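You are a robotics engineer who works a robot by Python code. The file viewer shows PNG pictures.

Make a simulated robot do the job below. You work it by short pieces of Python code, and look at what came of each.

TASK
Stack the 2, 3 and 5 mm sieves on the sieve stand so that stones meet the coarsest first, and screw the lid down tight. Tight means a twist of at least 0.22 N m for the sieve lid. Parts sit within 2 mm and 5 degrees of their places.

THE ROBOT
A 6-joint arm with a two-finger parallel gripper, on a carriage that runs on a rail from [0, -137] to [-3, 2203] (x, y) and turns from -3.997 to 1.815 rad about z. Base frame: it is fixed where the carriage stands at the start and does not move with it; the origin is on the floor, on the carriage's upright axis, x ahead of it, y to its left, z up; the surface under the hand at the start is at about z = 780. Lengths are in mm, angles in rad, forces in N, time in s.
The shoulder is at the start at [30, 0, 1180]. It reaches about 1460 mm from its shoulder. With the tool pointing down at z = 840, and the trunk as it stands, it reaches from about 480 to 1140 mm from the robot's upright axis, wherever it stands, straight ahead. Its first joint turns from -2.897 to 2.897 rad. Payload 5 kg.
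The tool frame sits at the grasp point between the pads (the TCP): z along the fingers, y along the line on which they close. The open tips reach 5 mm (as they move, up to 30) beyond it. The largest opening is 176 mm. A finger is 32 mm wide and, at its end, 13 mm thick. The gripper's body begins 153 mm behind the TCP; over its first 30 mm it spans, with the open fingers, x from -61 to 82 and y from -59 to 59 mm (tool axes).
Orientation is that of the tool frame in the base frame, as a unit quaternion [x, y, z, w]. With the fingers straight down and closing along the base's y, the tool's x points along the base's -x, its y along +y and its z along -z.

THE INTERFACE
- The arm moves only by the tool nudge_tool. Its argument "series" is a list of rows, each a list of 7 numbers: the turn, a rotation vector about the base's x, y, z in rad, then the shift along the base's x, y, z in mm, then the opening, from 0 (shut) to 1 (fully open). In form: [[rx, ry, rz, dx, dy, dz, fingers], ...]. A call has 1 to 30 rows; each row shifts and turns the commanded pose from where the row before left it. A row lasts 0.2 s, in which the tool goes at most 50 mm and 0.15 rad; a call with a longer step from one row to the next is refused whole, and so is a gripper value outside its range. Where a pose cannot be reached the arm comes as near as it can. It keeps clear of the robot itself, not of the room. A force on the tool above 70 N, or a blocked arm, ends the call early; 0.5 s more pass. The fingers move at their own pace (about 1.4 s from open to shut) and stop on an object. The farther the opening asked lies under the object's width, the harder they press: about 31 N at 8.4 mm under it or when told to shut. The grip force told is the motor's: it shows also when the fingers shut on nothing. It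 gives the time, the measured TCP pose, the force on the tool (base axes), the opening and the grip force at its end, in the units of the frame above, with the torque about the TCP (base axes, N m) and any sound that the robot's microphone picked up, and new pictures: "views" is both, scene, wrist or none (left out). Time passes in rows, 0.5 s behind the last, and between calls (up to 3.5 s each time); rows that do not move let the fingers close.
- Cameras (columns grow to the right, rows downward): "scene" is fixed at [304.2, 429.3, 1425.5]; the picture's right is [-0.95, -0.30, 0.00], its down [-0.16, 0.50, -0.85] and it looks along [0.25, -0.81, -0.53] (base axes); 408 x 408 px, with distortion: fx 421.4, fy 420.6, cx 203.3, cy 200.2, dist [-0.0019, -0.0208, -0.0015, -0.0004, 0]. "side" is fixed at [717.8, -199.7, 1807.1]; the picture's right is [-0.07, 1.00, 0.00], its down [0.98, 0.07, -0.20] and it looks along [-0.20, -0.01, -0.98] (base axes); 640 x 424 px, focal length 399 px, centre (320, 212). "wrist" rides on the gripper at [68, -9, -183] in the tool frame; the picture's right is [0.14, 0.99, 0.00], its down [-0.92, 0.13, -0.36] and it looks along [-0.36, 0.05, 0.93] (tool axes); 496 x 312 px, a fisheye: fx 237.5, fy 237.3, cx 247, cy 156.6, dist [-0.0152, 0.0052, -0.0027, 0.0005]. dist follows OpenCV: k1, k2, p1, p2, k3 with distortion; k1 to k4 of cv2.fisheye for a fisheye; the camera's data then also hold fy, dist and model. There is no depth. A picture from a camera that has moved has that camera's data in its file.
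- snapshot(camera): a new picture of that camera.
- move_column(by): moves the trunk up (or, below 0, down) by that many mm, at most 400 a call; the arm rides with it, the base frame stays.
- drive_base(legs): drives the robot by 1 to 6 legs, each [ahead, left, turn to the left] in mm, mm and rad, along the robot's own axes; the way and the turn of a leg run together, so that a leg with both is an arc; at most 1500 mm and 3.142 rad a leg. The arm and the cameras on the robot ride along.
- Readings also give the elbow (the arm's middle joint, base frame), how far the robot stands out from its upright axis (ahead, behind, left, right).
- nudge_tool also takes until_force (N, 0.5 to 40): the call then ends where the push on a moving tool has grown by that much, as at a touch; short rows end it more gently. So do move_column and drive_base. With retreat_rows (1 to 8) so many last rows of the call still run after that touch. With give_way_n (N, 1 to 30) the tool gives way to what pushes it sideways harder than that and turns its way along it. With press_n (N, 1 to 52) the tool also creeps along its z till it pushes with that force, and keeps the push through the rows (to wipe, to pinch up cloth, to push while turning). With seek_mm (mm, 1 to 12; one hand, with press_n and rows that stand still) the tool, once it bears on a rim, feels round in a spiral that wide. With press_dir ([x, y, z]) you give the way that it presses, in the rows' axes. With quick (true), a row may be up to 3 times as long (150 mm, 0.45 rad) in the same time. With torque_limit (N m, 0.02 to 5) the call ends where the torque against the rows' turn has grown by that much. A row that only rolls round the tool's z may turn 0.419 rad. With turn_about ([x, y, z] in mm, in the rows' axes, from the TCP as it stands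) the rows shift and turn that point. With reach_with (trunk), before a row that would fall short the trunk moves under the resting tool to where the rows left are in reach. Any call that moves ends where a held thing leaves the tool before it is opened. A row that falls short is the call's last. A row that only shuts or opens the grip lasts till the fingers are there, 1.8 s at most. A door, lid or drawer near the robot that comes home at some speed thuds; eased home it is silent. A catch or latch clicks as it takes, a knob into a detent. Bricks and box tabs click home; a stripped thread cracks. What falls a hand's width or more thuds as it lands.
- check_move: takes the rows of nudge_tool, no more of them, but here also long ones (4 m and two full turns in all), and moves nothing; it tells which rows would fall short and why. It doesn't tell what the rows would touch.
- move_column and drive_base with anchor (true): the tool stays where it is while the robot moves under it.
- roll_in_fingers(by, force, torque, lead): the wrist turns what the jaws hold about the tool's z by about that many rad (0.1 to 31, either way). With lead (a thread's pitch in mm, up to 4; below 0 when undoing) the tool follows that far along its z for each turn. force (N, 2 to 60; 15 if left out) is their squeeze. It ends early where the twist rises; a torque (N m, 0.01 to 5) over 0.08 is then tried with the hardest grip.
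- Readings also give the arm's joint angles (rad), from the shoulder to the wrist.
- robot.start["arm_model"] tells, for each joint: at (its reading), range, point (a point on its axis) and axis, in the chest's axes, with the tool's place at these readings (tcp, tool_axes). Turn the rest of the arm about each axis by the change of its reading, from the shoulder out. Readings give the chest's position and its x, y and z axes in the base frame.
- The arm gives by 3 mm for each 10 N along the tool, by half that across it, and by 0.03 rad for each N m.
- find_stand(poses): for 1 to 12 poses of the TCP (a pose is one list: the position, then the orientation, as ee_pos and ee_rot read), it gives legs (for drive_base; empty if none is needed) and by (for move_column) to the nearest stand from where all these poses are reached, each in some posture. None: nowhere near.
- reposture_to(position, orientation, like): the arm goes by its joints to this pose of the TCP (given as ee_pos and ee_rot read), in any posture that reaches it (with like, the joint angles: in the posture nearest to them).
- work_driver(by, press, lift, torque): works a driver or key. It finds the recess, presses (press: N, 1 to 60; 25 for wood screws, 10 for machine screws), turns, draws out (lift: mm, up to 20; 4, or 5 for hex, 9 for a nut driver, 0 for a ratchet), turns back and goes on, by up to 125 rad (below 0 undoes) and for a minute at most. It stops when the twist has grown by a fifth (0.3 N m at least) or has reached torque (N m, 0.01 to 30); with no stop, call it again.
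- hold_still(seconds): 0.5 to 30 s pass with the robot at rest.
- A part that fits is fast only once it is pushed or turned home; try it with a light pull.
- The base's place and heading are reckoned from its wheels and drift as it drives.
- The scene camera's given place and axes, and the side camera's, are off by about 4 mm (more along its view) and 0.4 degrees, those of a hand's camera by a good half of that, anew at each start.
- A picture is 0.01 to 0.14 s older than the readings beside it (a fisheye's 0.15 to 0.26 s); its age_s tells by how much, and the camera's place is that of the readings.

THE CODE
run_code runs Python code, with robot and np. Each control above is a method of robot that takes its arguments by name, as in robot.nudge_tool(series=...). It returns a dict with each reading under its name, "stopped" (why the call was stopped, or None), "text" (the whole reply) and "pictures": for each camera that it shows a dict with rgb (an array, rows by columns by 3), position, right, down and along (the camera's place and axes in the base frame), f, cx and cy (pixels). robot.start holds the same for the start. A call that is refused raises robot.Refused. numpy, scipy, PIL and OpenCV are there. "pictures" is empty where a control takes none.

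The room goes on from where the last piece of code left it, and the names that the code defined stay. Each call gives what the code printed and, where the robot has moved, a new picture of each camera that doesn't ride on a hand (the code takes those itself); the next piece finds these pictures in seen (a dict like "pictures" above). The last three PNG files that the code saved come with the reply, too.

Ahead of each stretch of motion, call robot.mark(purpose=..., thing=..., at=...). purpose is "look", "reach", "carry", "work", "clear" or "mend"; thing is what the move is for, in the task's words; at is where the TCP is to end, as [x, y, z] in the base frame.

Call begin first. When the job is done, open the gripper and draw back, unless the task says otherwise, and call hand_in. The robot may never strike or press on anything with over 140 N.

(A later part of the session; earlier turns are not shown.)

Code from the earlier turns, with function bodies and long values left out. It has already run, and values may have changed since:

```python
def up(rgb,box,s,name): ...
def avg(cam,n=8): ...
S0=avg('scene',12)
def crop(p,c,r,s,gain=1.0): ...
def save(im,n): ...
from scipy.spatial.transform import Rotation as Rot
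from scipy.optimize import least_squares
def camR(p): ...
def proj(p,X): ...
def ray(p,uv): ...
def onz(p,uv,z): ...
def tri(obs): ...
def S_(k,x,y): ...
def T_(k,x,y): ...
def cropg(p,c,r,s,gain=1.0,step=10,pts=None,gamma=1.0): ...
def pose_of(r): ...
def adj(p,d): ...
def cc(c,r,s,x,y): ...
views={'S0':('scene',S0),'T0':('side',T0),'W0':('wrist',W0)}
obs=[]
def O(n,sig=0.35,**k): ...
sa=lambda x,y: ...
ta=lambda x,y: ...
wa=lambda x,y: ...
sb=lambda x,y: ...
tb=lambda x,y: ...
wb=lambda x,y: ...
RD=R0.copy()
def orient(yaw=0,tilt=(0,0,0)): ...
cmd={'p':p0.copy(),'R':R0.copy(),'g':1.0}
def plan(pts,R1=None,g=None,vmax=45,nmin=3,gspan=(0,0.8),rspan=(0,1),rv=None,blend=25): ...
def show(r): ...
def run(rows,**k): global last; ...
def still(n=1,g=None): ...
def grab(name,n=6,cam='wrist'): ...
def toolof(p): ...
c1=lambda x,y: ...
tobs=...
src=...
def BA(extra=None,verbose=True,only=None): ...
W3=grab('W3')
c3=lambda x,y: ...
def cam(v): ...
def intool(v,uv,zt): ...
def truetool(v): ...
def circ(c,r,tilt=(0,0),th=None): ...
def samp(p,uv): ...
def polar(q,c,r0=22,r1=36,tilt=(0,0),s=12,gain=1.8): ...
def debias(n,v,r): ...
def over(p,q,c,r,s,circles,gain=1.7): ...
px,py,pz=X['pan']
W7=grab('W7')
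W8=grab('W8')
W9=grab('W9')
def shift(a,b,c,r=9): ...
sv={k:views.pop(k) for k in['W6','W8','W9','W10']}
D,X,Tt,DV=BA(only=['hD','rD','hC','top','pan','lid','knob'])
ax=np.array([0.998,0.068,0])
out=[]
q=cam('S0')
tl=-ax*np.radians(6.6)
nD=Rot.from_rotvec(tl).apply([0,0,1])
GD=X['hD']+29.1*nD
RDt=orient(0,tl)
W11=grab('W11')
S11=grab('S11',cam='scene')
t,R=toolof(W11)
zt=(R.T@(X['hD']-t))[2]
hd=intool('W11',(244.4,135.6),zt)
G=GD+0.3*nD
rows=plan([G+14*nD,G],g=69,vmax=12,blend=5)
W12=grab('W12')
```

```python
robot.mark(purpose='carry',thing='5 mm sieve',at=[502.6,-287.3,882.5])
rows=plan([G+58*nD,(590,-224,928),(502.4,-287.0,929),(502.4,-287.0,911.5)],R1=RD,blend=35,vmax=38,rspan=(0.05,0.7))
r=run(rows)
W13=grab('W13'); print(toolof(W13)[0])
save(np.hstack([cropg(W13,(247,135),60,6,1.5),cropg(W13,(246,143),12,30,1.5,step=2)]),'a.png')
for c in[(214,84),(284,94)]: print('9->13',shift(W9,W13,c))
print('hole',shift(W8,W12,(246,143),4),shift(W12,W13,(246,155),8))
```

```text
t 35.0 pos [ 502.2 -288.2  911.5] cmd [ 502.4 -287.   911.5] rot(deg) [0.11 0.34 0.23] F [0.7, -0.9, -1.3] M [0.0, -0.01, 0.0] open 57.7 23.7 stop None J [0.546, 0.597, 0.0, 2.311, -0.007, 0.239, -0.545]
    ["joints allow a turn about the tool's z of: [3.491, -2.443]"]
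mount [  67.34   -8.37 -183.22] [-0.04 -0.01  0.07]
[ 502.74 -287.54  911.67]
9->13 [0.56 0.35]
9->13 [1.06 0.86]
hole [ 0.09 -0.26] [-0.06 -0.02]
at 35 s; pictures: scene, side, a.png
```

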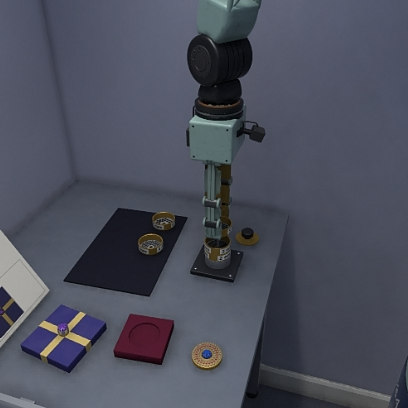

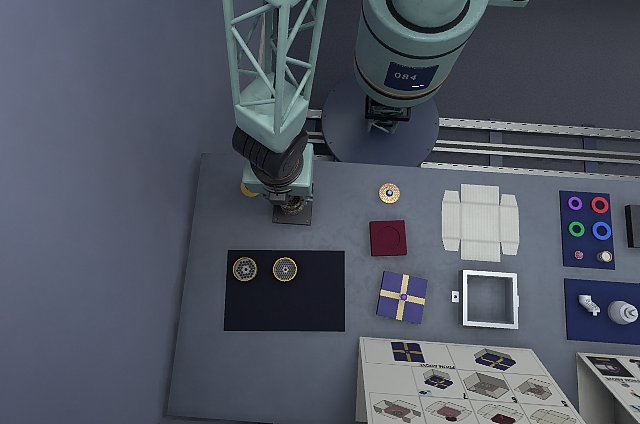

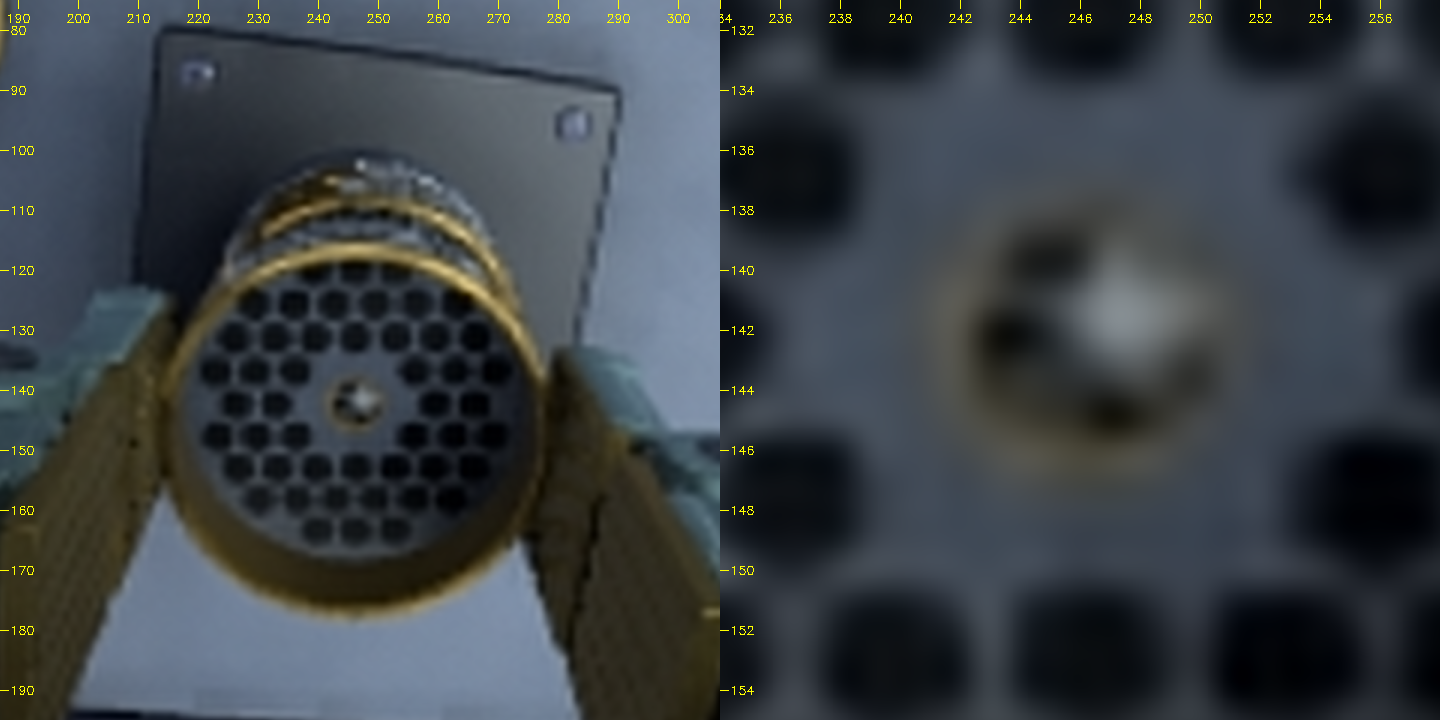

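```python
g=cmd['g']
rows=[[0,0,0,0.3,1.0,-1.0,g],[0,0,0,0,0,-2.5,g],[0,0,0,0,0,-4,g]]+[[0,0,0,0,0,-5,g]]*3+[[0,0,0,0,0,-4,g]]
r=run(rows,until_force=6)
if not r['stopped']:
    robot.mark(purpose='work',thing='5 mm sieve',at=[502.6,-287.3,882.5])
    r=run(still(5),press_n=6)
W14=grab('W14'); S14=grab('S14',cam='scene'); print(toolof(W14)[0])
save(np.hstack([cropg(W13,(246,144),40,9,1.9),cropg(W14,(246,144),40,9,1.9)]),'a.png')
lx,ly,lz=X['lid']; kz=X['knob'][2]
save(np.hstack([over(S14,cam('S0'),(220,240),18,20,[circ((px,py,pz+36),30),circ((px,py,pz+54),30)]),over(S0,cam('S0'),(247,237),18,20,[circ((lx,ly,lz),30),circ((lx,ly,kz),15)],gain=2.4)]),'b.png')
u=proj(adj(W14,D['wrist']),X['lid'])[0]
save(np.hstack([over(W14,adj(W14,D['wrist']),u,30,12,[circ((lx,ly,lz),30),circ((lx,ly,kz),15)],gain=2.5),over(W3,cam('W3'),(168,46),30,12,[circ((lx,ly,lz),30),circ((lx,ly,kz),15)],gain=2.5)]),'c.png')
```

```text
t 36.8 pos [ 503.  -287.5  884.5] cmd [ 502.7 -286.   885. ] rot(deg) [0.11 0.34 0.11] F [1.2, -1.1, -1.3] M [-0.03, 0.05, 0.03] open 57.7 23.8 stop None J [0.545, 0.644, 0.0, 2.316, -0.007, 0.187, -0.541]
    ["joints allow a turn about the tool's z of: [3.491, -2.443]"]
t 37.9 pos [ 502.9 -285.4  881. ] cmd [ 502.7 -286.   885. ] rot(deg) [0.11 0.34 0.11] F [-1.4, -0.1, 7.6] M [0.02, 0.01, -0.01] open 57.7 24.3 stop None J [0.543, 0.649, 0.0, 2.316, -0.012, 0.18, -0.534]
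    ['mean force: [-0.74, -0.44, 2.87]', "joints allow a turn about the tool's z of: [3.491, -2.443]"]
mount [  65.92  -10.2  -183.03] [ 0.03 -0.04  0.07]
[ 505.06 -286.44  881.05]
at 38 s; pictures: scene, side, a.png, b.png, c.png
```

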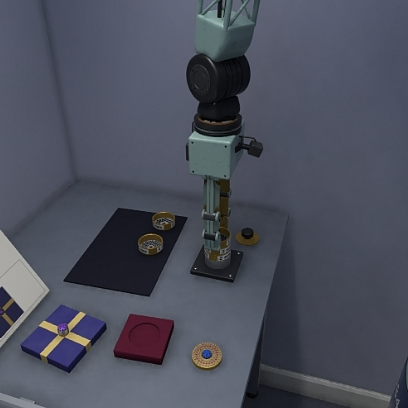

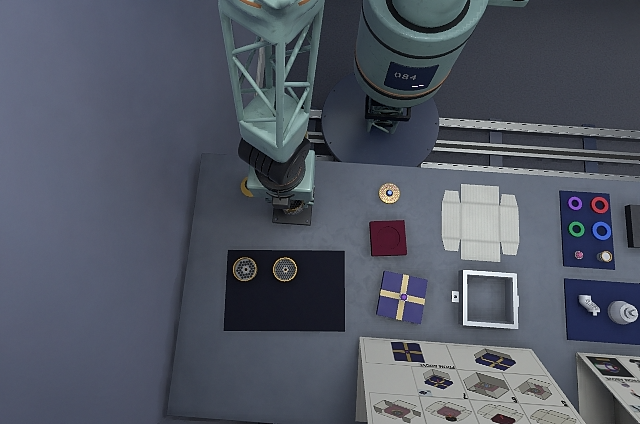

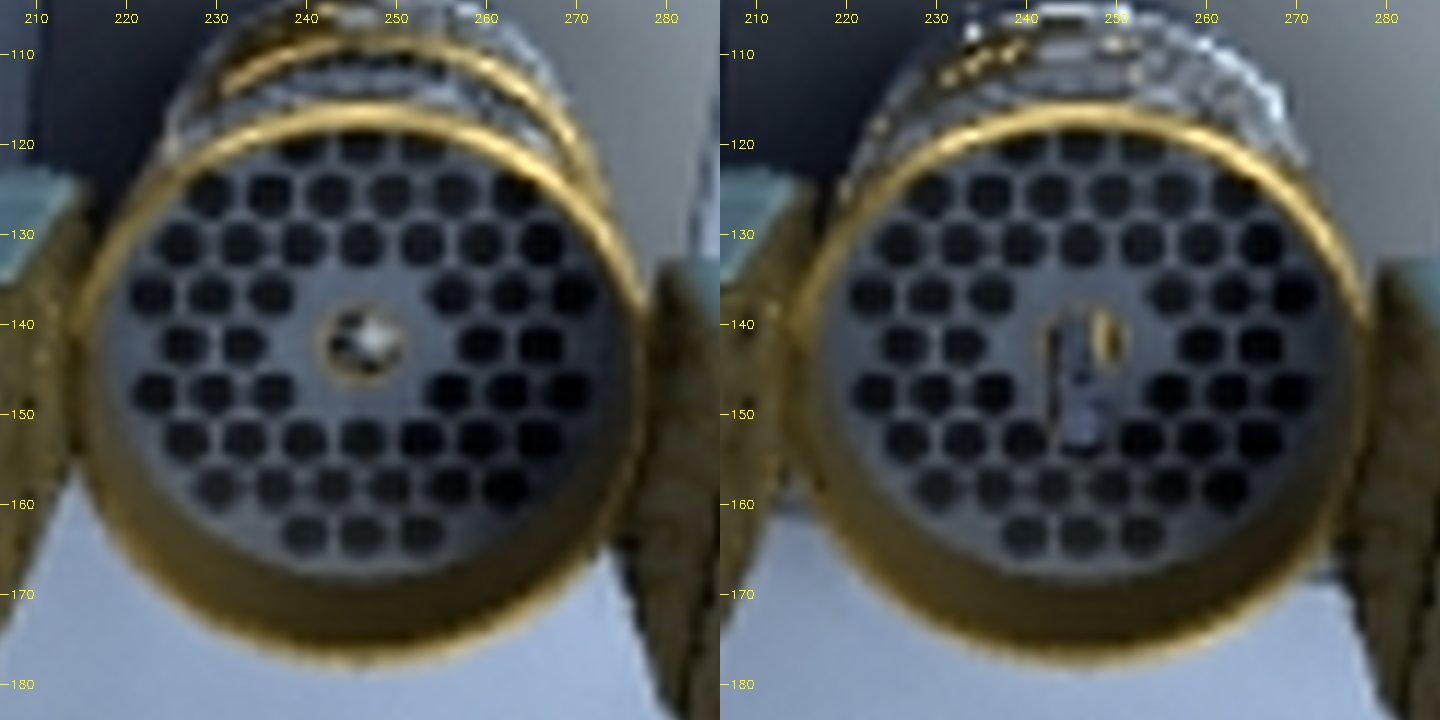

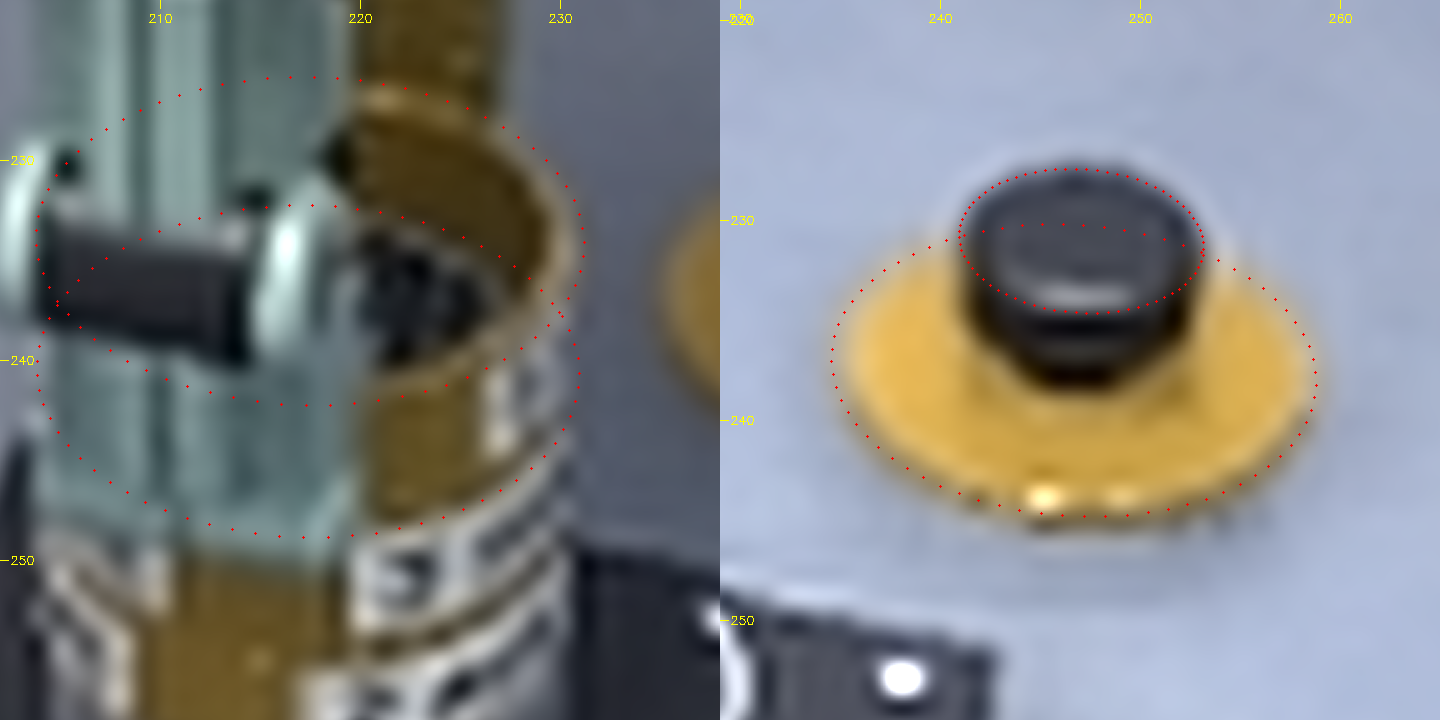

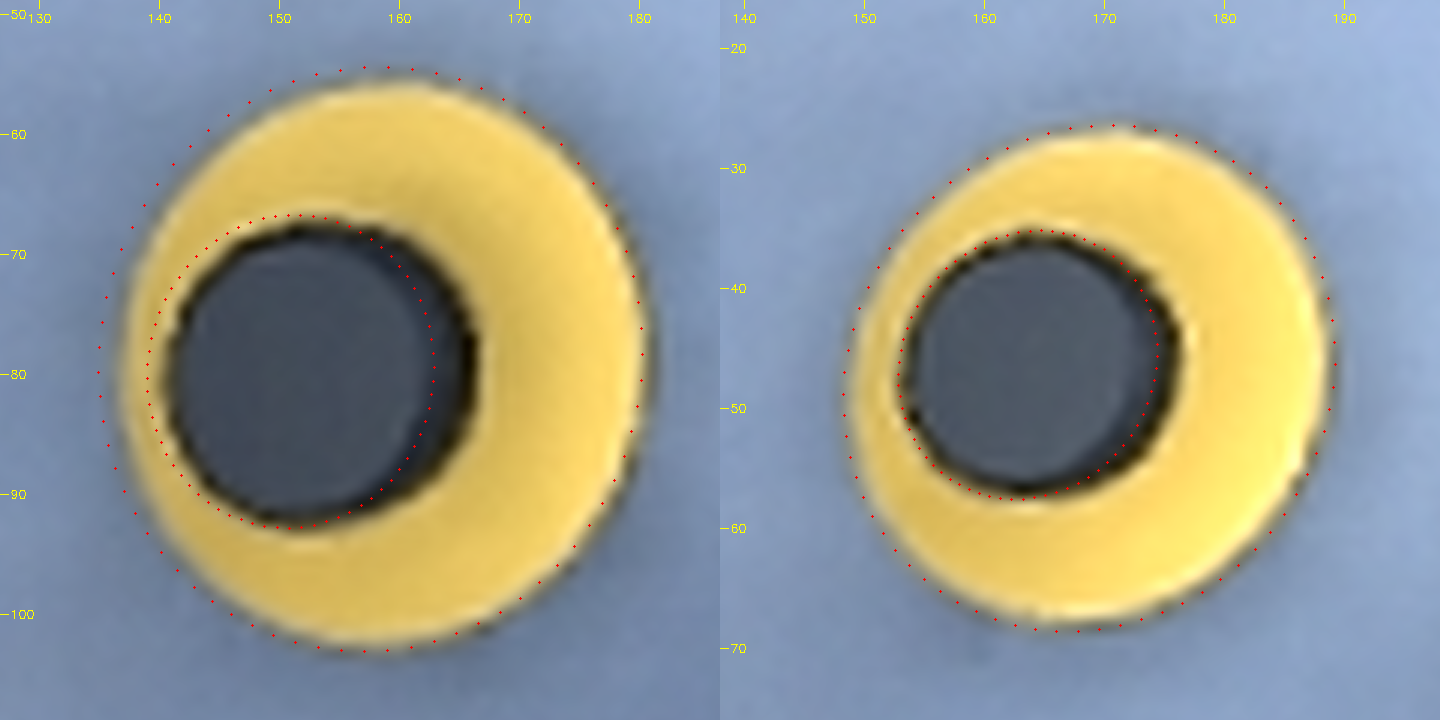

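```python
print('rod',intool('W14',(245.8,151.6),2.2),'hole',intool('W14',(246.2,142.2),29.0))
cmd['p']=np.array([503.0,-286.3,879.2]); g=cmd['g']
robot.mark(purpose='clear',thing='5 mm sieve',at=[502.4,-287,925])
r=run([[0,0,0,-0.6,-0.6,1.7,g],[0,0,0,0,0,0,g]]+still(1,76))
YAW=2.15
rows=plan([(502.4,-287,937),(457.9,-401.2,925),(457.9,-401.2,850)],R1=orient(YAW),g=52,blend=28,gspan=(0.4,0.95),rspan=(0,1))
print(len(rows),robot.check_move(series=rows+[[0,0,0,0,0,-32,rows[-1][6]]])['text'])
robot.mark(purpose='reach',thing='sieve lid',at=[457.9,-401.2,820])
r=run(rows)
W15=grab('W15'); S15=grab('S15',cam='scene'); T15=grab('T15',cam='side'); print(toolof(W15)[0])
q=adj(W15,D['wrist'])
save(np.hstack([over(W15,q,(247,138),45,8,[circ((lx,ly,lz),30),circ((lx,ly,kz),15)]),over(S15,cam('S0'),(218,243),24,15,[circ((px,py,pz+36),30),circ((px,py,pz+54),30)])]),'a.png')
up(np.clip(W15['f32']*1.5,0,255).astype(np.uint8),(0,0,496,312),2.5,'b.png')
```

```text
rod [ 2.05 -0.46  2.2 ] hole [ 1.63 -0.08 29.  ]
t 39.0 pos [ 502.8 -285.4  881. ] cmd [ 502.4 -286.9  880.9] rot(deg) [0.11 0.34 0.11] F [0.7, 1.1, -0.2] M [0.02, 0.01, 0.02] open 75.9 0.1 stop None J [0.545, 0.649, 0.0, 2.318, -0.007, 0.18, -0.541]
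    ['mean force: [-0.21, 0.0, 0.02]', "joints allow a turn about the tool's z of: [3.491, -2.443]"]
19 every row is in reach
t 43.2 pos [ 458.6 -399.7  850.9] cmd [ 457.9 -401.2  850. ] rot(deg) [  0.56   0.   123.44] F [-0.2, -0.5, 0.7] M [0.01, 0.05, 0.06] open 52.8 0.0 stop None J [0.75, 0.719, 0.0, 2.246, -0.005, 0.182, -2.899]
    ["joints allow a turn about the tool's z of: [5.934, -0.175]"]
mount [  68.62   -9.71 -182.43] [-0.04  0.01  0.01]
[ 459.63 -399.91  850.27]
at 43 s; pictures: scene, side, a.png, b.png
```

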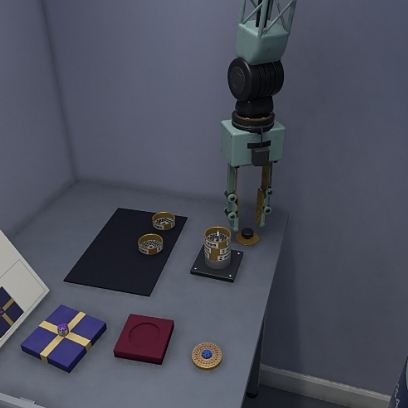

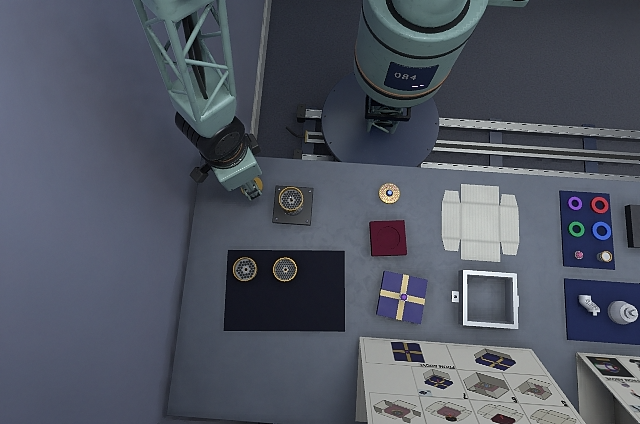

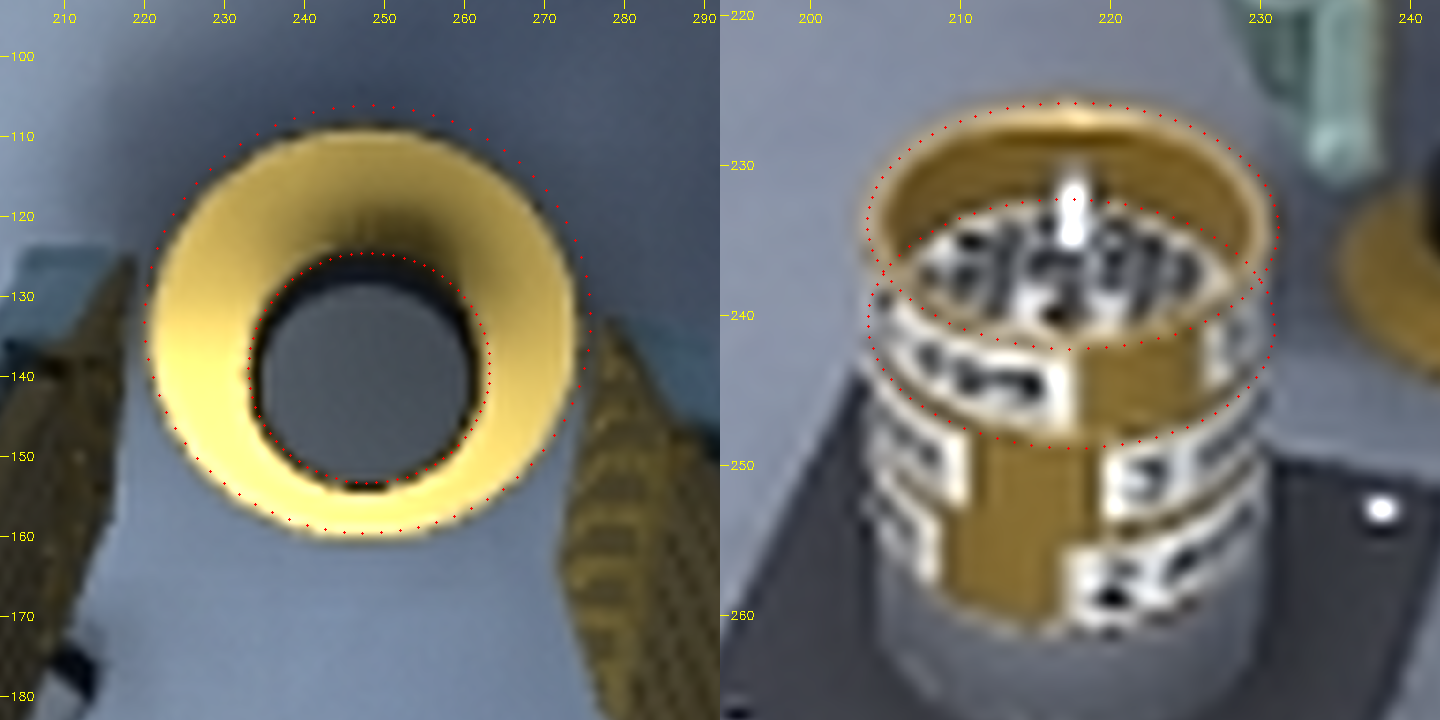

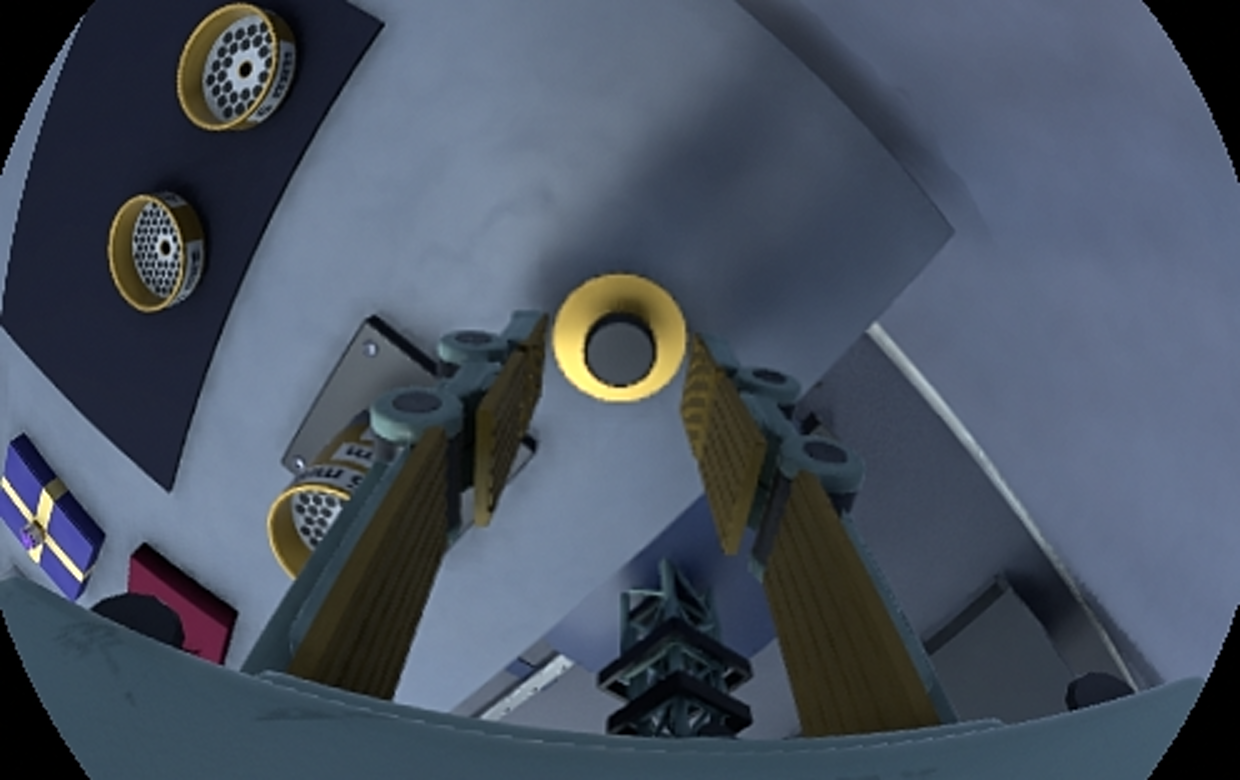

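```python
def edgepts(q,c,r,sign=1,w=4,th=None,minc=8):
    th=np.linspace(0,2*np.pi,120,endpoint=False) if th is None else th
    rs=np.arange(r-w,r+w,0.1); UV=np.array([proj(q,circ(c,k,th=th)) for k in rs]); v=samp(q,UV.reshape(-1,2)).reshape(len(rs),len(th),3)
    y=sign*(v[...,0]-v[...,2]); from scipy.ndimage import gaussian_filter1d
    d=-gaussian_filter1d(y,5,axis=0,order=1); i=d.argmax(0); ok=(d.max(0)*20>minc)&(i>3)&(i<len(rs)-4)
    return UV[i,np.arange(len(th))][ok]
def fitc(q,uv,z):
    P_=onz(q,uv,z)[:,:2]; s=least_squares(lambda x:np.linalg.norm(P_-x[:2],axis=1)-x[2],[*P_.mean(0),25],loss='cauchy',f_scale=.2); return np.array([*s.x[:2],z]),s.x[2],np.median(np.abs(s.fun))
lidobs={}
for v in['W0','W3','W14','W15']:
    q=adj(views[v][1],D['wrist']); c=X['lid']
    for it in range(2): c,rr,e=fitc(q,edgepts(q,c,29.3),lz)
    lidobs[v]=proj(q,c)[0]; print(v,c,rr,e,lidobs[v])
q=adj(W15,D['wrist'])
save(np.vstack([np.hstack([cropg(W15,np.round(proj(q,X[n])[0]),8,20,2,step=2,pts=proj(q,X[n])) for n in['hA','hB','s3','s4']]),
 np.hstack([cropg(W15,np.round(proj(q,X[n])[0]),8,20,2,step=2,pts=proj(q,X[n])) for n in['m2','m3']]+[cropg(W14,np.round(proj(adj(W14,D['wrist']),X[n])[0]),8,20,2,step=2) for n in['s1','s2']])]),'a.png')
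```

```text
W0 [ 457.89 -401.68  787.47] 28.84063410606368 0.05719580936229818 [257.26  16.48]
W3 [ 457.81 -400.68  787.47] 28.916206936826644 0.07476143157275317 [168.16  47.26]
W14 [ 458.31 -399.58  787.47] 28.73585025268205 0.05089636505202222 [157.87  79.21]
W15 [ 457.11 -399.49  787.47] 28.77909273806703 0.07894175767511236 [247.44 135.34]
at 43 s; pictures: a.png
```

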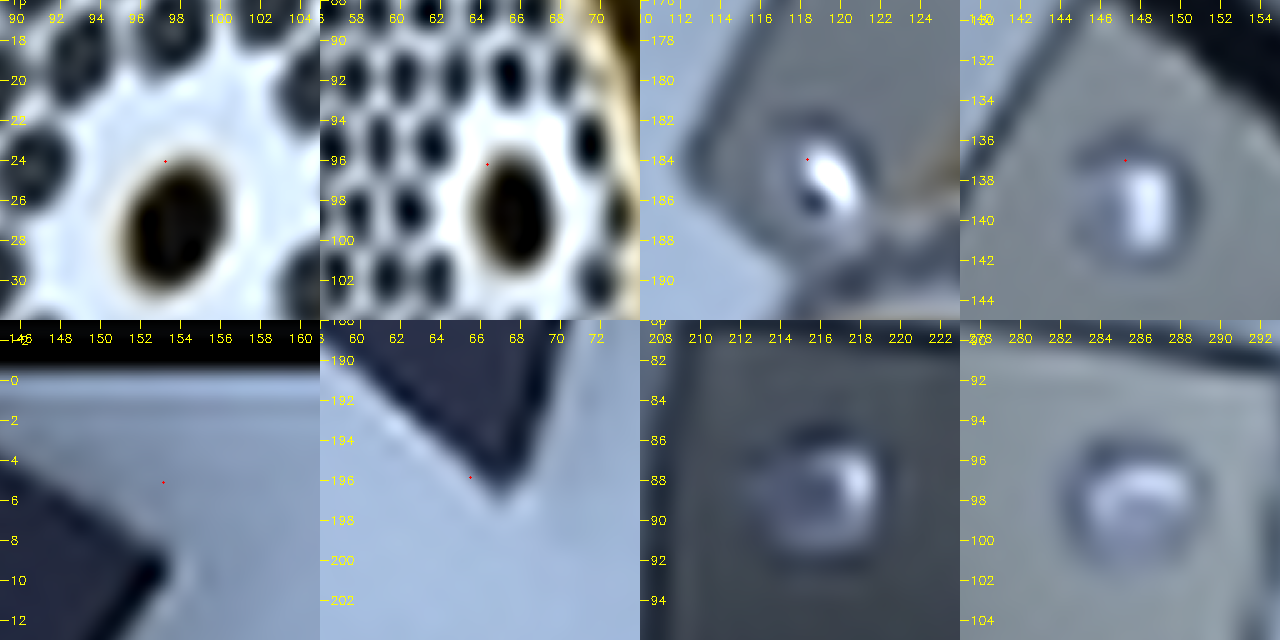

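```python
obs[:]=[o for o in obs if not(o[0]=='lid' and o[1] in lidobs)]
for v,uv in lidobs.items(): O('lid',0.15,**{v:uv})
O('knob',0.4,W15=(247.5,140.9))
O('hA',0.3,W15=(97.7,27.3));O('hB',0.3,W15=(65.7,98.6));O('s3',W15=(119.2,185.2));O('s4',W15=(147.8,139.4));O('m2',0.5,W15=(153.8,9.1));O('m3',0.6,W15=(66.9,197.4))
O('s1',W14=(215.8,88.7));O('s2',W14=(285.8,98.3));O('top',0.4,W14=(245.8,151.6))
def BA2(**k):
    used={o[1] for o in obs}|{t[3] for t in tobs}
    sv={v:views.pop(v) for v in list(views) if v not in used}
    try: return BA(**k)
    finally: views.update(sv)
exec(src.replace('[.5,.5,.5,.07,.07,.07]','[.7,.7,.6,.1,.1,.1]'))
D,X,Tt,DV=BA2()
t,R=truetool('W15'); print(t,np.degrees(Rot.from_matrix(R@orient(YAW).T).as_rotvec()),'lid in tool',R.T@(X['lid']-t),R.T@(X['knob']-t))
for o in obs:
    e=proj(cam(o[1]),X[o[0]])[0]-o[2]
    if np.abs(e).max()>0.6: print(o[:2],e)
```

```text
cost 80.35015598145618 183
scene [-2.29  0.08  0.75  0.28  0.11 -0.28] [2.07 2.32 1.71 0.13 0.12 0.09]
side [ 0.17  0.16 -0.71  0.02  0.05  0.18] [2.52 2.51 2.18 0.14 0.14 0.1 ]
wrist [ 0.6  -1.58 -0.56  0.08  0.01 -0.22] [0.45 0.73 1.62 0.11 0.1  0.08]
foot [ 501.77 -286.82  798.7 ] [0.41 0.37 2.02]
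hA [ 675.23 -391.15  791.4 ] [0.51 0.47 1.86]
hB [ 668.81 -291.72  791.4 ] [0.49 0.46 1.85]
hC [ 747.17 -216.49  791.43] [0.5  0.42 1.85]
hD [ 752.7  -118.8   789.76] [0.6 0.6 1.9]
hE [ 873.1  -245.    786.91] [0.64 0.46 2.13]
knob [ 457.4  -400.71  806.68] [0.46 0.45 1.96]
lid [ 457.37 -400.71  786.73] [0.45 0.45 1.88]
m1 [ 828.47 -431.46  786.76] [0.73 0.85 1.9 ]
m2 [ 628.02 -444.09  786.73] [0.65 0.62 1.91]
m3 [ 609.43 -145.02  786.75] [0.73 0.8  1.91]
m4 [ 808.6  -131.79  786.78] [0.74 0.74 1.91]
pan [ 501.74 -286.81  816.1 ] [0.42 0.38 1.98]
rA [ 675.24 -391.15  808.88] [0.51 0.48 1.91]
rB [ 668.81 -291.72  808.89] [0.49 0.46 1.91]
rC [ 747.16 -216.49  808.9 ] [0.5  0.43 1.91]
rD [ 752.59 -116.43  806.63] [0.68 0.67 1.92]
rE [ 873.11 -244.99  804.16] [0.64 0.46 2.09]
s1 [ 461.69 -326.76  794.6 ] [0.45 0.44 1.82]
s2 [ 461.38 -246.61  794.58] [0.47 0.46 1.82]
s3 [ 541.16 -246.59  794.6 ] [0.49 0.5  1.82]
s4 [ 541.35 -326.86  794.61] [0.46 0.45 1.83]
top [ 501.8  -286.81  879.61] [0.41 0.37 1.84]
84 [16.24 41.89 24.56] [0.22 0.26 1.85]
o [15.65 88.54  1.25] [0.21 0.35 1.73]
W0 [ 0.42  0.07  0.13  0.01 -0.07 -0.03]
W1 [ 0.06 -0.78  0.29 -0.05 -0.02  0.03]
W2 [-0.29  0.3   0.02  0.03  0.02  0.  ]
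W3 [-0.05 -0.25  0.44  0.04 -0.05  0.03]
W4 [ 0.33  0.2   0.15  0.03 -0.03 -0.02]
W5 [ 0.55  0.05  0.28  0.02 -0.06 -0.02]
W7 [ 0.22  0.03 -0.07  0.   -0.02 -0.01]
W14 [-0.01 -0.37 -0.34 -0.04  0.03  0.07]
W15 [ 0.61 -0.51 -1.34 -0.09  0.05 -0.1 ]
[ 460.13 -401.15  851.21] [0.13 0.3  0.14] lid in tool [-1.58  1.85 64.5 ] [-1.65  1.9  44.55]
('top', 'S0') [-0.09 -1.07]
at 43 s; pictures: none, as the robot has not moved
```

```python
cmd['p']=t.copy(); lx,ly,lz=X['lid']; kz=X['knob'][2]; px,py,pz=X['pan']
rows=plan([(lx+.2,ly,837),(lx+.2,ly,819.7)],g=40,vmax=12,blend=5)
r=run(rows+still(2,20))
W16=grab('W16'); S16=grab('S16',cam='scene'); print(toolof(W16)[0])
def toolcam(p):
    t,R=toolof(p); q=adj(p,D['wrist']); q['position']=R.T@(q['position']-t); q['right'],q['down'],q['along']=camR(q)@R; return q
q=toolcam(W16); th=np.radians(np.r_[-50:51:2,130:231:2]); c=np.array([0,0,33.])
for it in range(2): c,rr,e=fitc(q,edgepts(q,c,29,th=th),33.)
print(c,rr,e)
save(np.hstack([over(W16,q,(247,143),45,8,[circ((0,0,33),29),circ((0,0,13),14.5)]),cropg(S16,(247,230),24,15,1.9)]),'a.png')
```

```text
t 45.2 pos [ 454.5 -400.4  818.4] cmd [ 457.57 -400.71  819.7 ] rot(deg) [ -0.14   0.28 123.44] F [-0.6, 0.6, 0.3] M [0.04, 0.01, 0.02] open 29.9 25.6 stop None J [0.754, 0.771, 0.0, 2.257, -0.042, 0.112, -2.864]
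    ['mean force: [-0.03, 0.26, 0.84]', "joints allow a turn about the tool's z of: [5.934, -0.175]"]
mount [  67.71  -10.86 -183.58] [ 0.1  -0.11 -0.14]
[ 455.42 -399.14  819.09]
[ 0.08 -0.04 33.  ] 29.23603378030614 0.06065083770710977
at 45 s; pictures: scene, side, a.png
```

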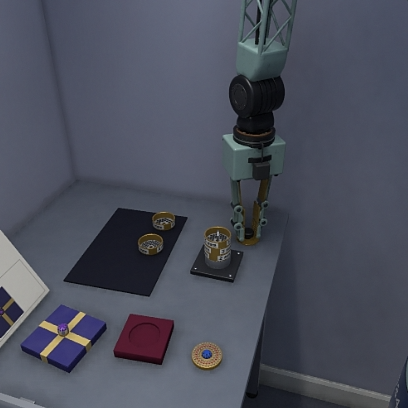

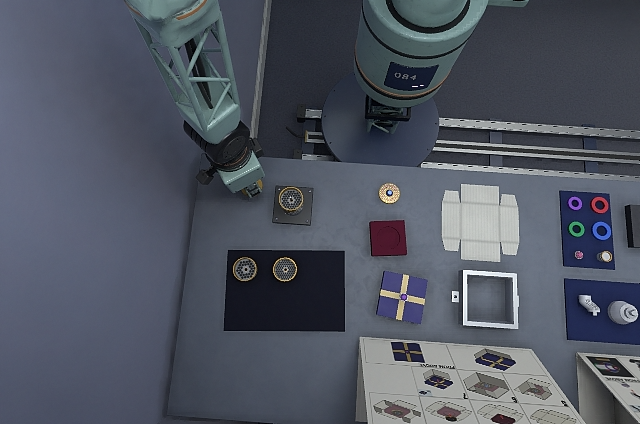

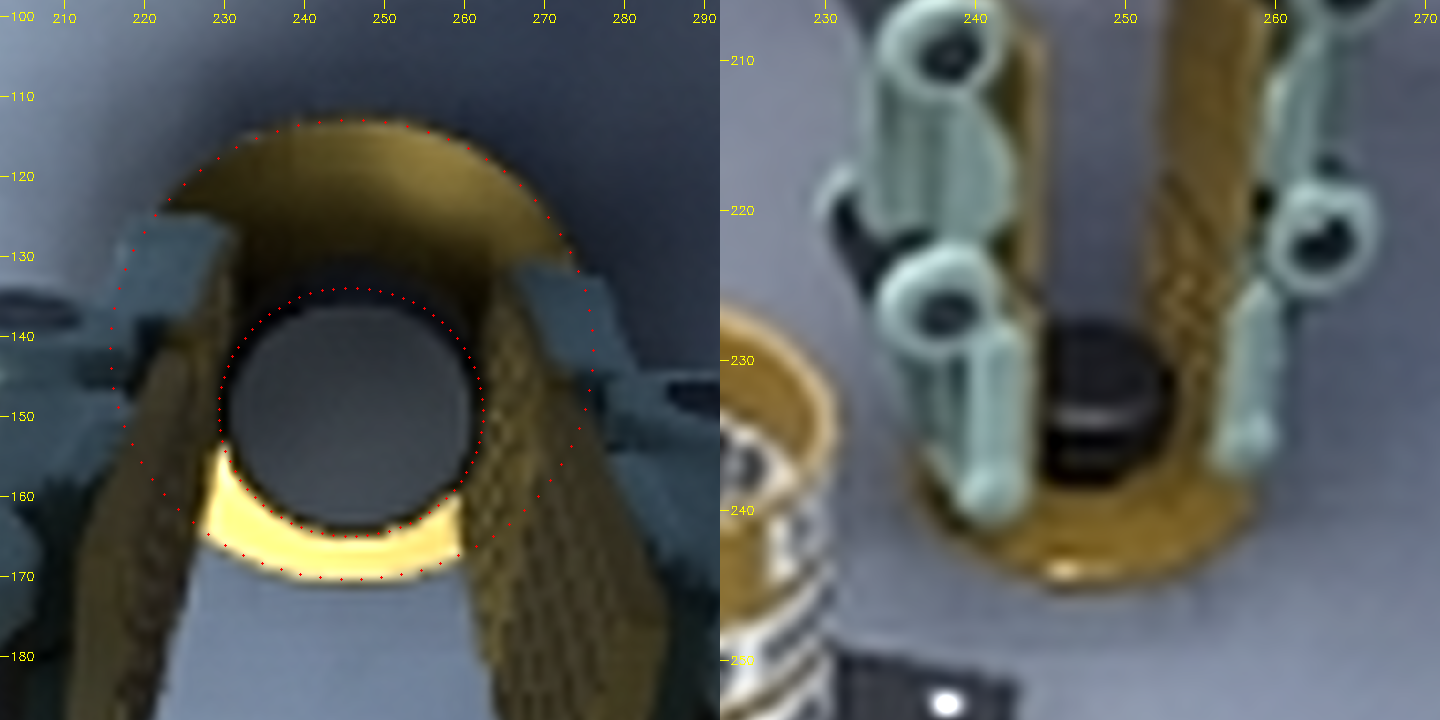

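```python
cmd['p']=np.array([456.8,-400.2,819.3]); YAW=2.3
robot.mark(purpose='carry',thing='sieve lid',at=[501.8,-286.8,912])
rows=plan([(456.8,-400.2,936),(501.8,-286.8,938),(501.8,-286.8,922)],R1=orient(YAW),blend=45,vmax=32,rspan=(0.4,1))
print(np.round(np.cumsum(np.array(rows)[:,3:6],0)+cmd['p'])); print(robot.check_move(series=rows)['text'])
r=run(rows)
W17=grab('W17'); S17=grab('S17',cam='scene'); print(toolof(W17)[0])
q=adj(W17,D['wrist'])
save(np.hstack([cropg(W17,(247,125),60,6,1.7,pts=proj(q,[X[n] for n in['s1','s2','s3','s4']])),cropg(S17,(218,232),24,15,1.7)]),'a.png')
print({n:proj(q,X[n])[0] for n in['hA','hB','s1','s2','s3','s4','m2','m3']})
up(np.clip(W17['f32']*1.5,0,255).astype(np.uint8),(0,0,496,312),2.5,'b.png')
```

```text
[[ 457. -400.  827.]
 [ 457. -400.  848.]
 [ 457. -400.  876.]
 [ 457. -399.  906.]
 [ 463. -384.  930.]
 [ 474. -358.  937.]
 [ 485. -330.  937.]
 [ 495. -304.  937.]
 [ 502. -287.  930.]
 [ 502. -287.  922.]]
every row is in reach
t 47.6 pos [ 501.  -286.7  920.8] cmd [ 501.8 -286.8  922. ] rot(deg) [ -0.14   0.   131.84] F [-0.1, -0.2, -0.5] M [0.03, 0.01, -0.02] open 29.9 25.4 stop None J [0.548, 0.578, 0.0, 2.318, 0.007, 0.244, -2.857]
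    ["joints allow a turn about the tool's z of: [5.76, -0.175]"]
mount [  68.2   -10.13 -183.97] [ 0.04  0.16 -0.01]
[ 502.21 -285.6   921.82]
{'hA': array([222.02, -22.93]), 'hB': array([168.59,  28.41]), 's1': array([289.02, 124.48]), 's2': array([244.23, 160.22]), 's3': array([205.59, 118.35]), 's4': array([251.09,  78.86]), 'm2': array([275.83, -20.58]), 'm3': array([129.56, 129.19])}
at 48 s; pictures: scene, side, a.png, b.png
```

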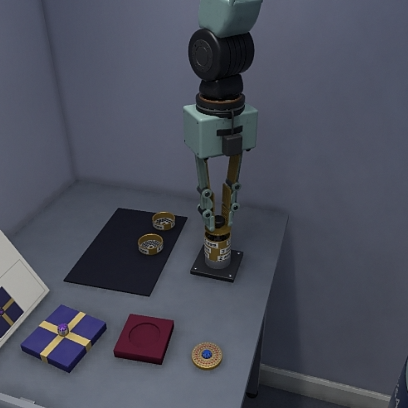

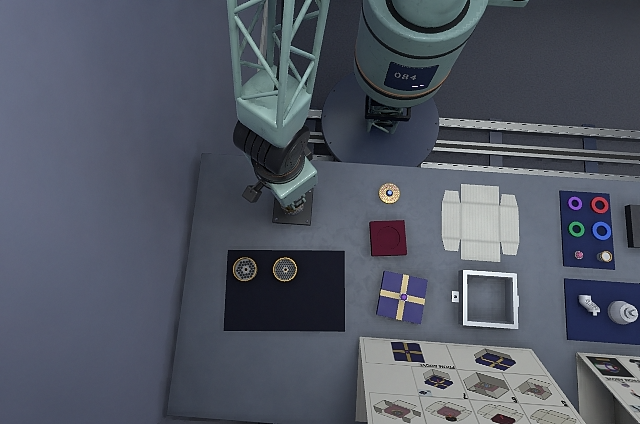

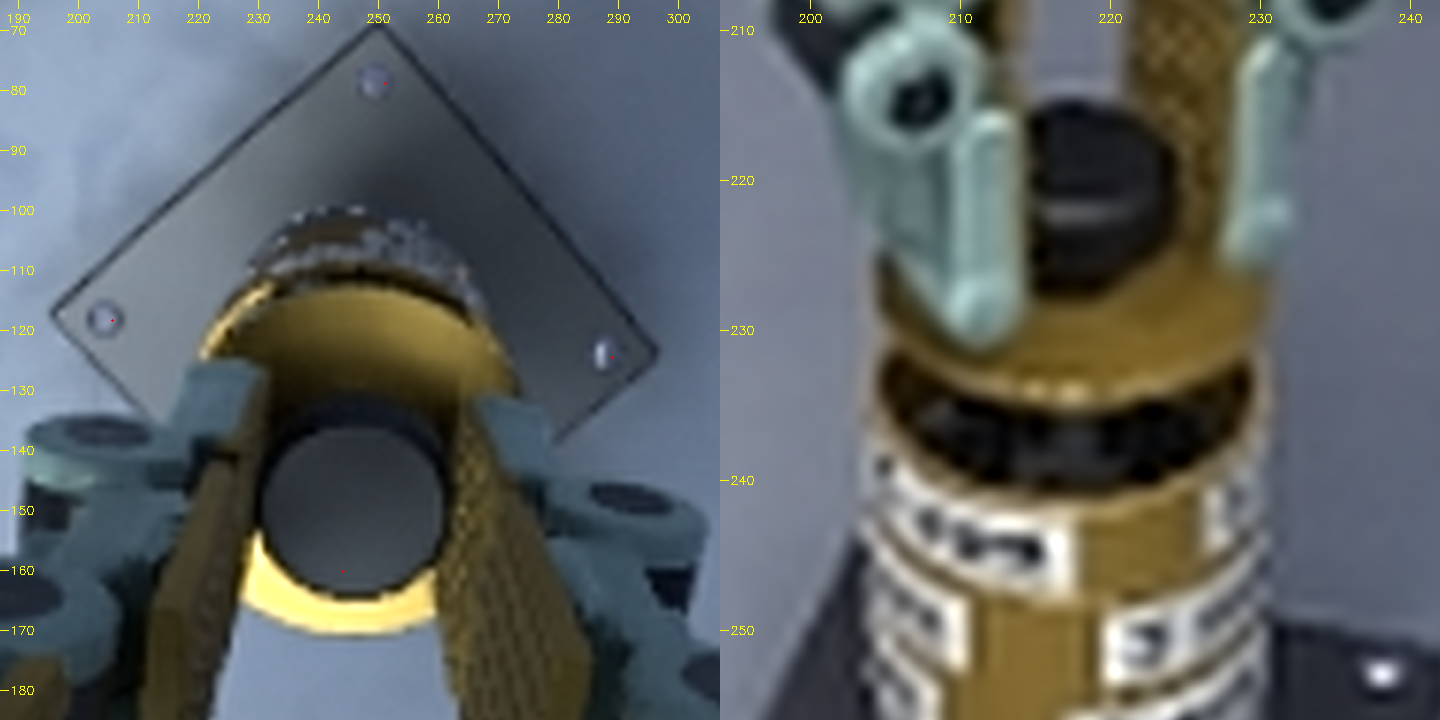

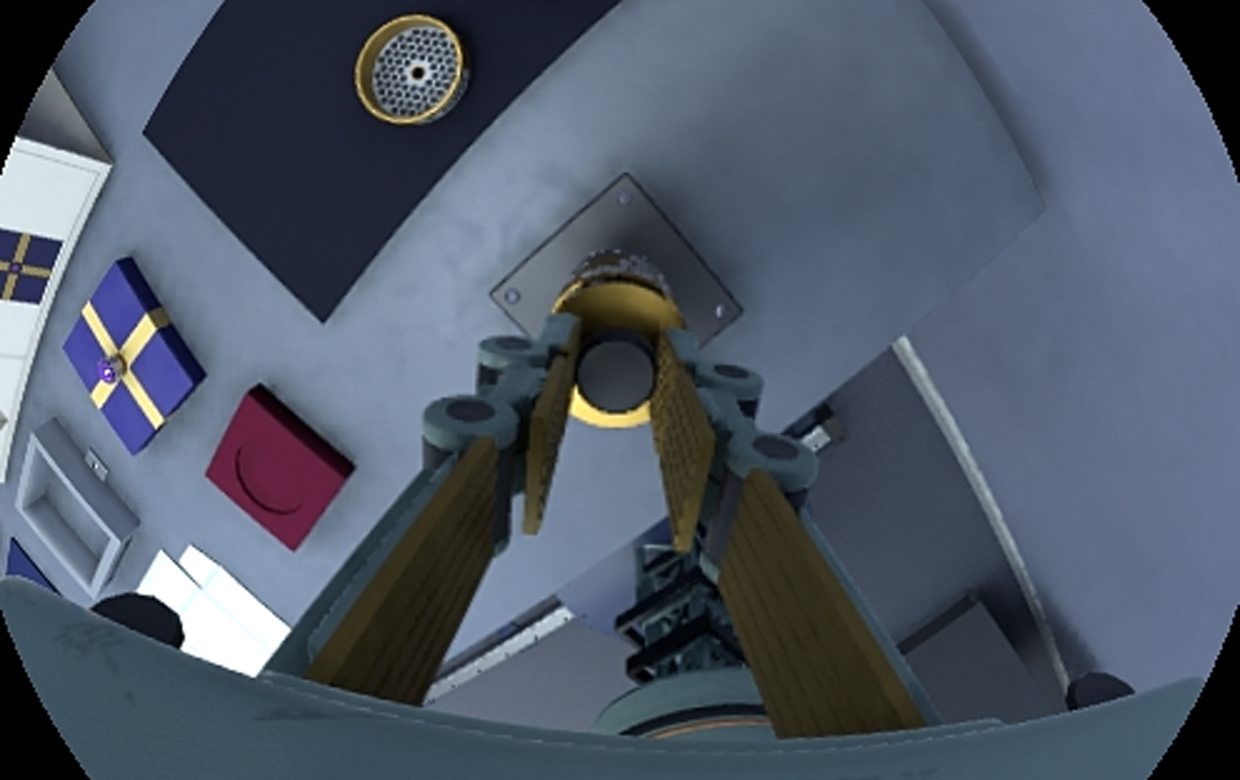

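```python
O('s1',0.45,W17=(287.8,123.9));O('s3',W17=(204.4,118.1));O('s4',W17=(249.2,78.4));O('hB',W17=(166.7,28.7));O('m3',0.6,W17=(128.8,129.1))
D,X,Tt,DV=BA2(only=['top','pan','lid'])
def lidin(p,z=32.5):
    q=toolcam(p); c=np.array([0,0,z])
    for it in range(2): c,rr,e=fitc(q,edgepts(q,c,29,th=np.radians(np.r_[-45:46:2,130:231:2]),w=2),z)
    return c,rr
t,R=truetool('W17'); print(t,np.degrees(Rot.from_matrix(R@orient(YAW).T).as_rotvec())); c,rr=lidin(W16); print(c,rr,shift(W16,W17,(246,162),6),'need',X['top']-(t+R@c))
save(np.hstack([cropg(W17,np.round(proj(cam('W17'),X[n])[0]),7,20,2,step=2,pts=proj(cam('W17'),X[n])) for n in['s1','s3','s4','hB','m3']]),'a.png')
px,py,pz=X['pan']
save(np.hstack([over(S17,cam('S0'),(218,232),18,20,[circ(t+R@c,29.2),circ((px,py,pz+54),29.2)]),over(W17,cam('W17'),(246,125),30,12,[circ((px,py,pz+54),29.2)])]),'b.png')
```

```text
cost 88.08425842914785 193
scene [-2.45  0.17  0.71  0.28  0.11 -0.31] [2.06 2.32 1.7  0.13 0.12 0.09]
side [ 0.2   0.25 -0.59  0.03  0.05  0.18] [2.52 2.51 2.17 0.14 0.14 0.1 ]
wrist [ 0.61 -1.57 -0.56  0.11  0.   -0.26] [0.44 0.73 1.62 0.11 0.1  0.08]
lid [ 457.55 -400.45  786.77] [0.41 0.42 1.88]
pan [ 501.94 -286.64  816.12] [0.38 0.36 1.98]
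top [ 502.   -286.65  879.58] [0.38 0.35 1.84]
84 [16.23 41.84 24.3 ] [0.22 0.26 1.83]
o [15.64 88.49  1.1 ] [0.21 0.35 1.72]
W0 [ 0.43  0.05  0.17  0.01 -0.07 -0.02]
W1 [ 0.07 -0.73  0.28 -0.05 -0.02  0.04]
W2 [-0.27  0.35  0.02  0.03  0.02  0.  ]
W3 [-0.02 -0.18  0.46  0.04 -0.05  0.03]
W4 [ 0.38  0.26  0.15  0.04 -0.03 -0.02]
W5 [ 0.62  0.13  0.29  0.03 -0.06 -0.01]
W7 [ 0.26  0.09 -0.07  0.01 -0.03 -0.01]
W14 [ 0.04 -0.3  -0.31 -0.03  0.03  0.08]
W15 [ 0.34 -0.5  -1.37 -0.1   0.07 -0.07]
W17 [ 0.97  0.14 -0.03  0.02 -0.08 -0.1 ]
[ 501.27 -286.41  921.93] [ 0.02 -0.08 -0.07]
[ 0.14  0.03 32.5 ] 29.171563753820816 [ 0.08 -0.  ] need [ 0.62 -0.13 -9.84]
at 48 s; pictures: a.png, b.png
```

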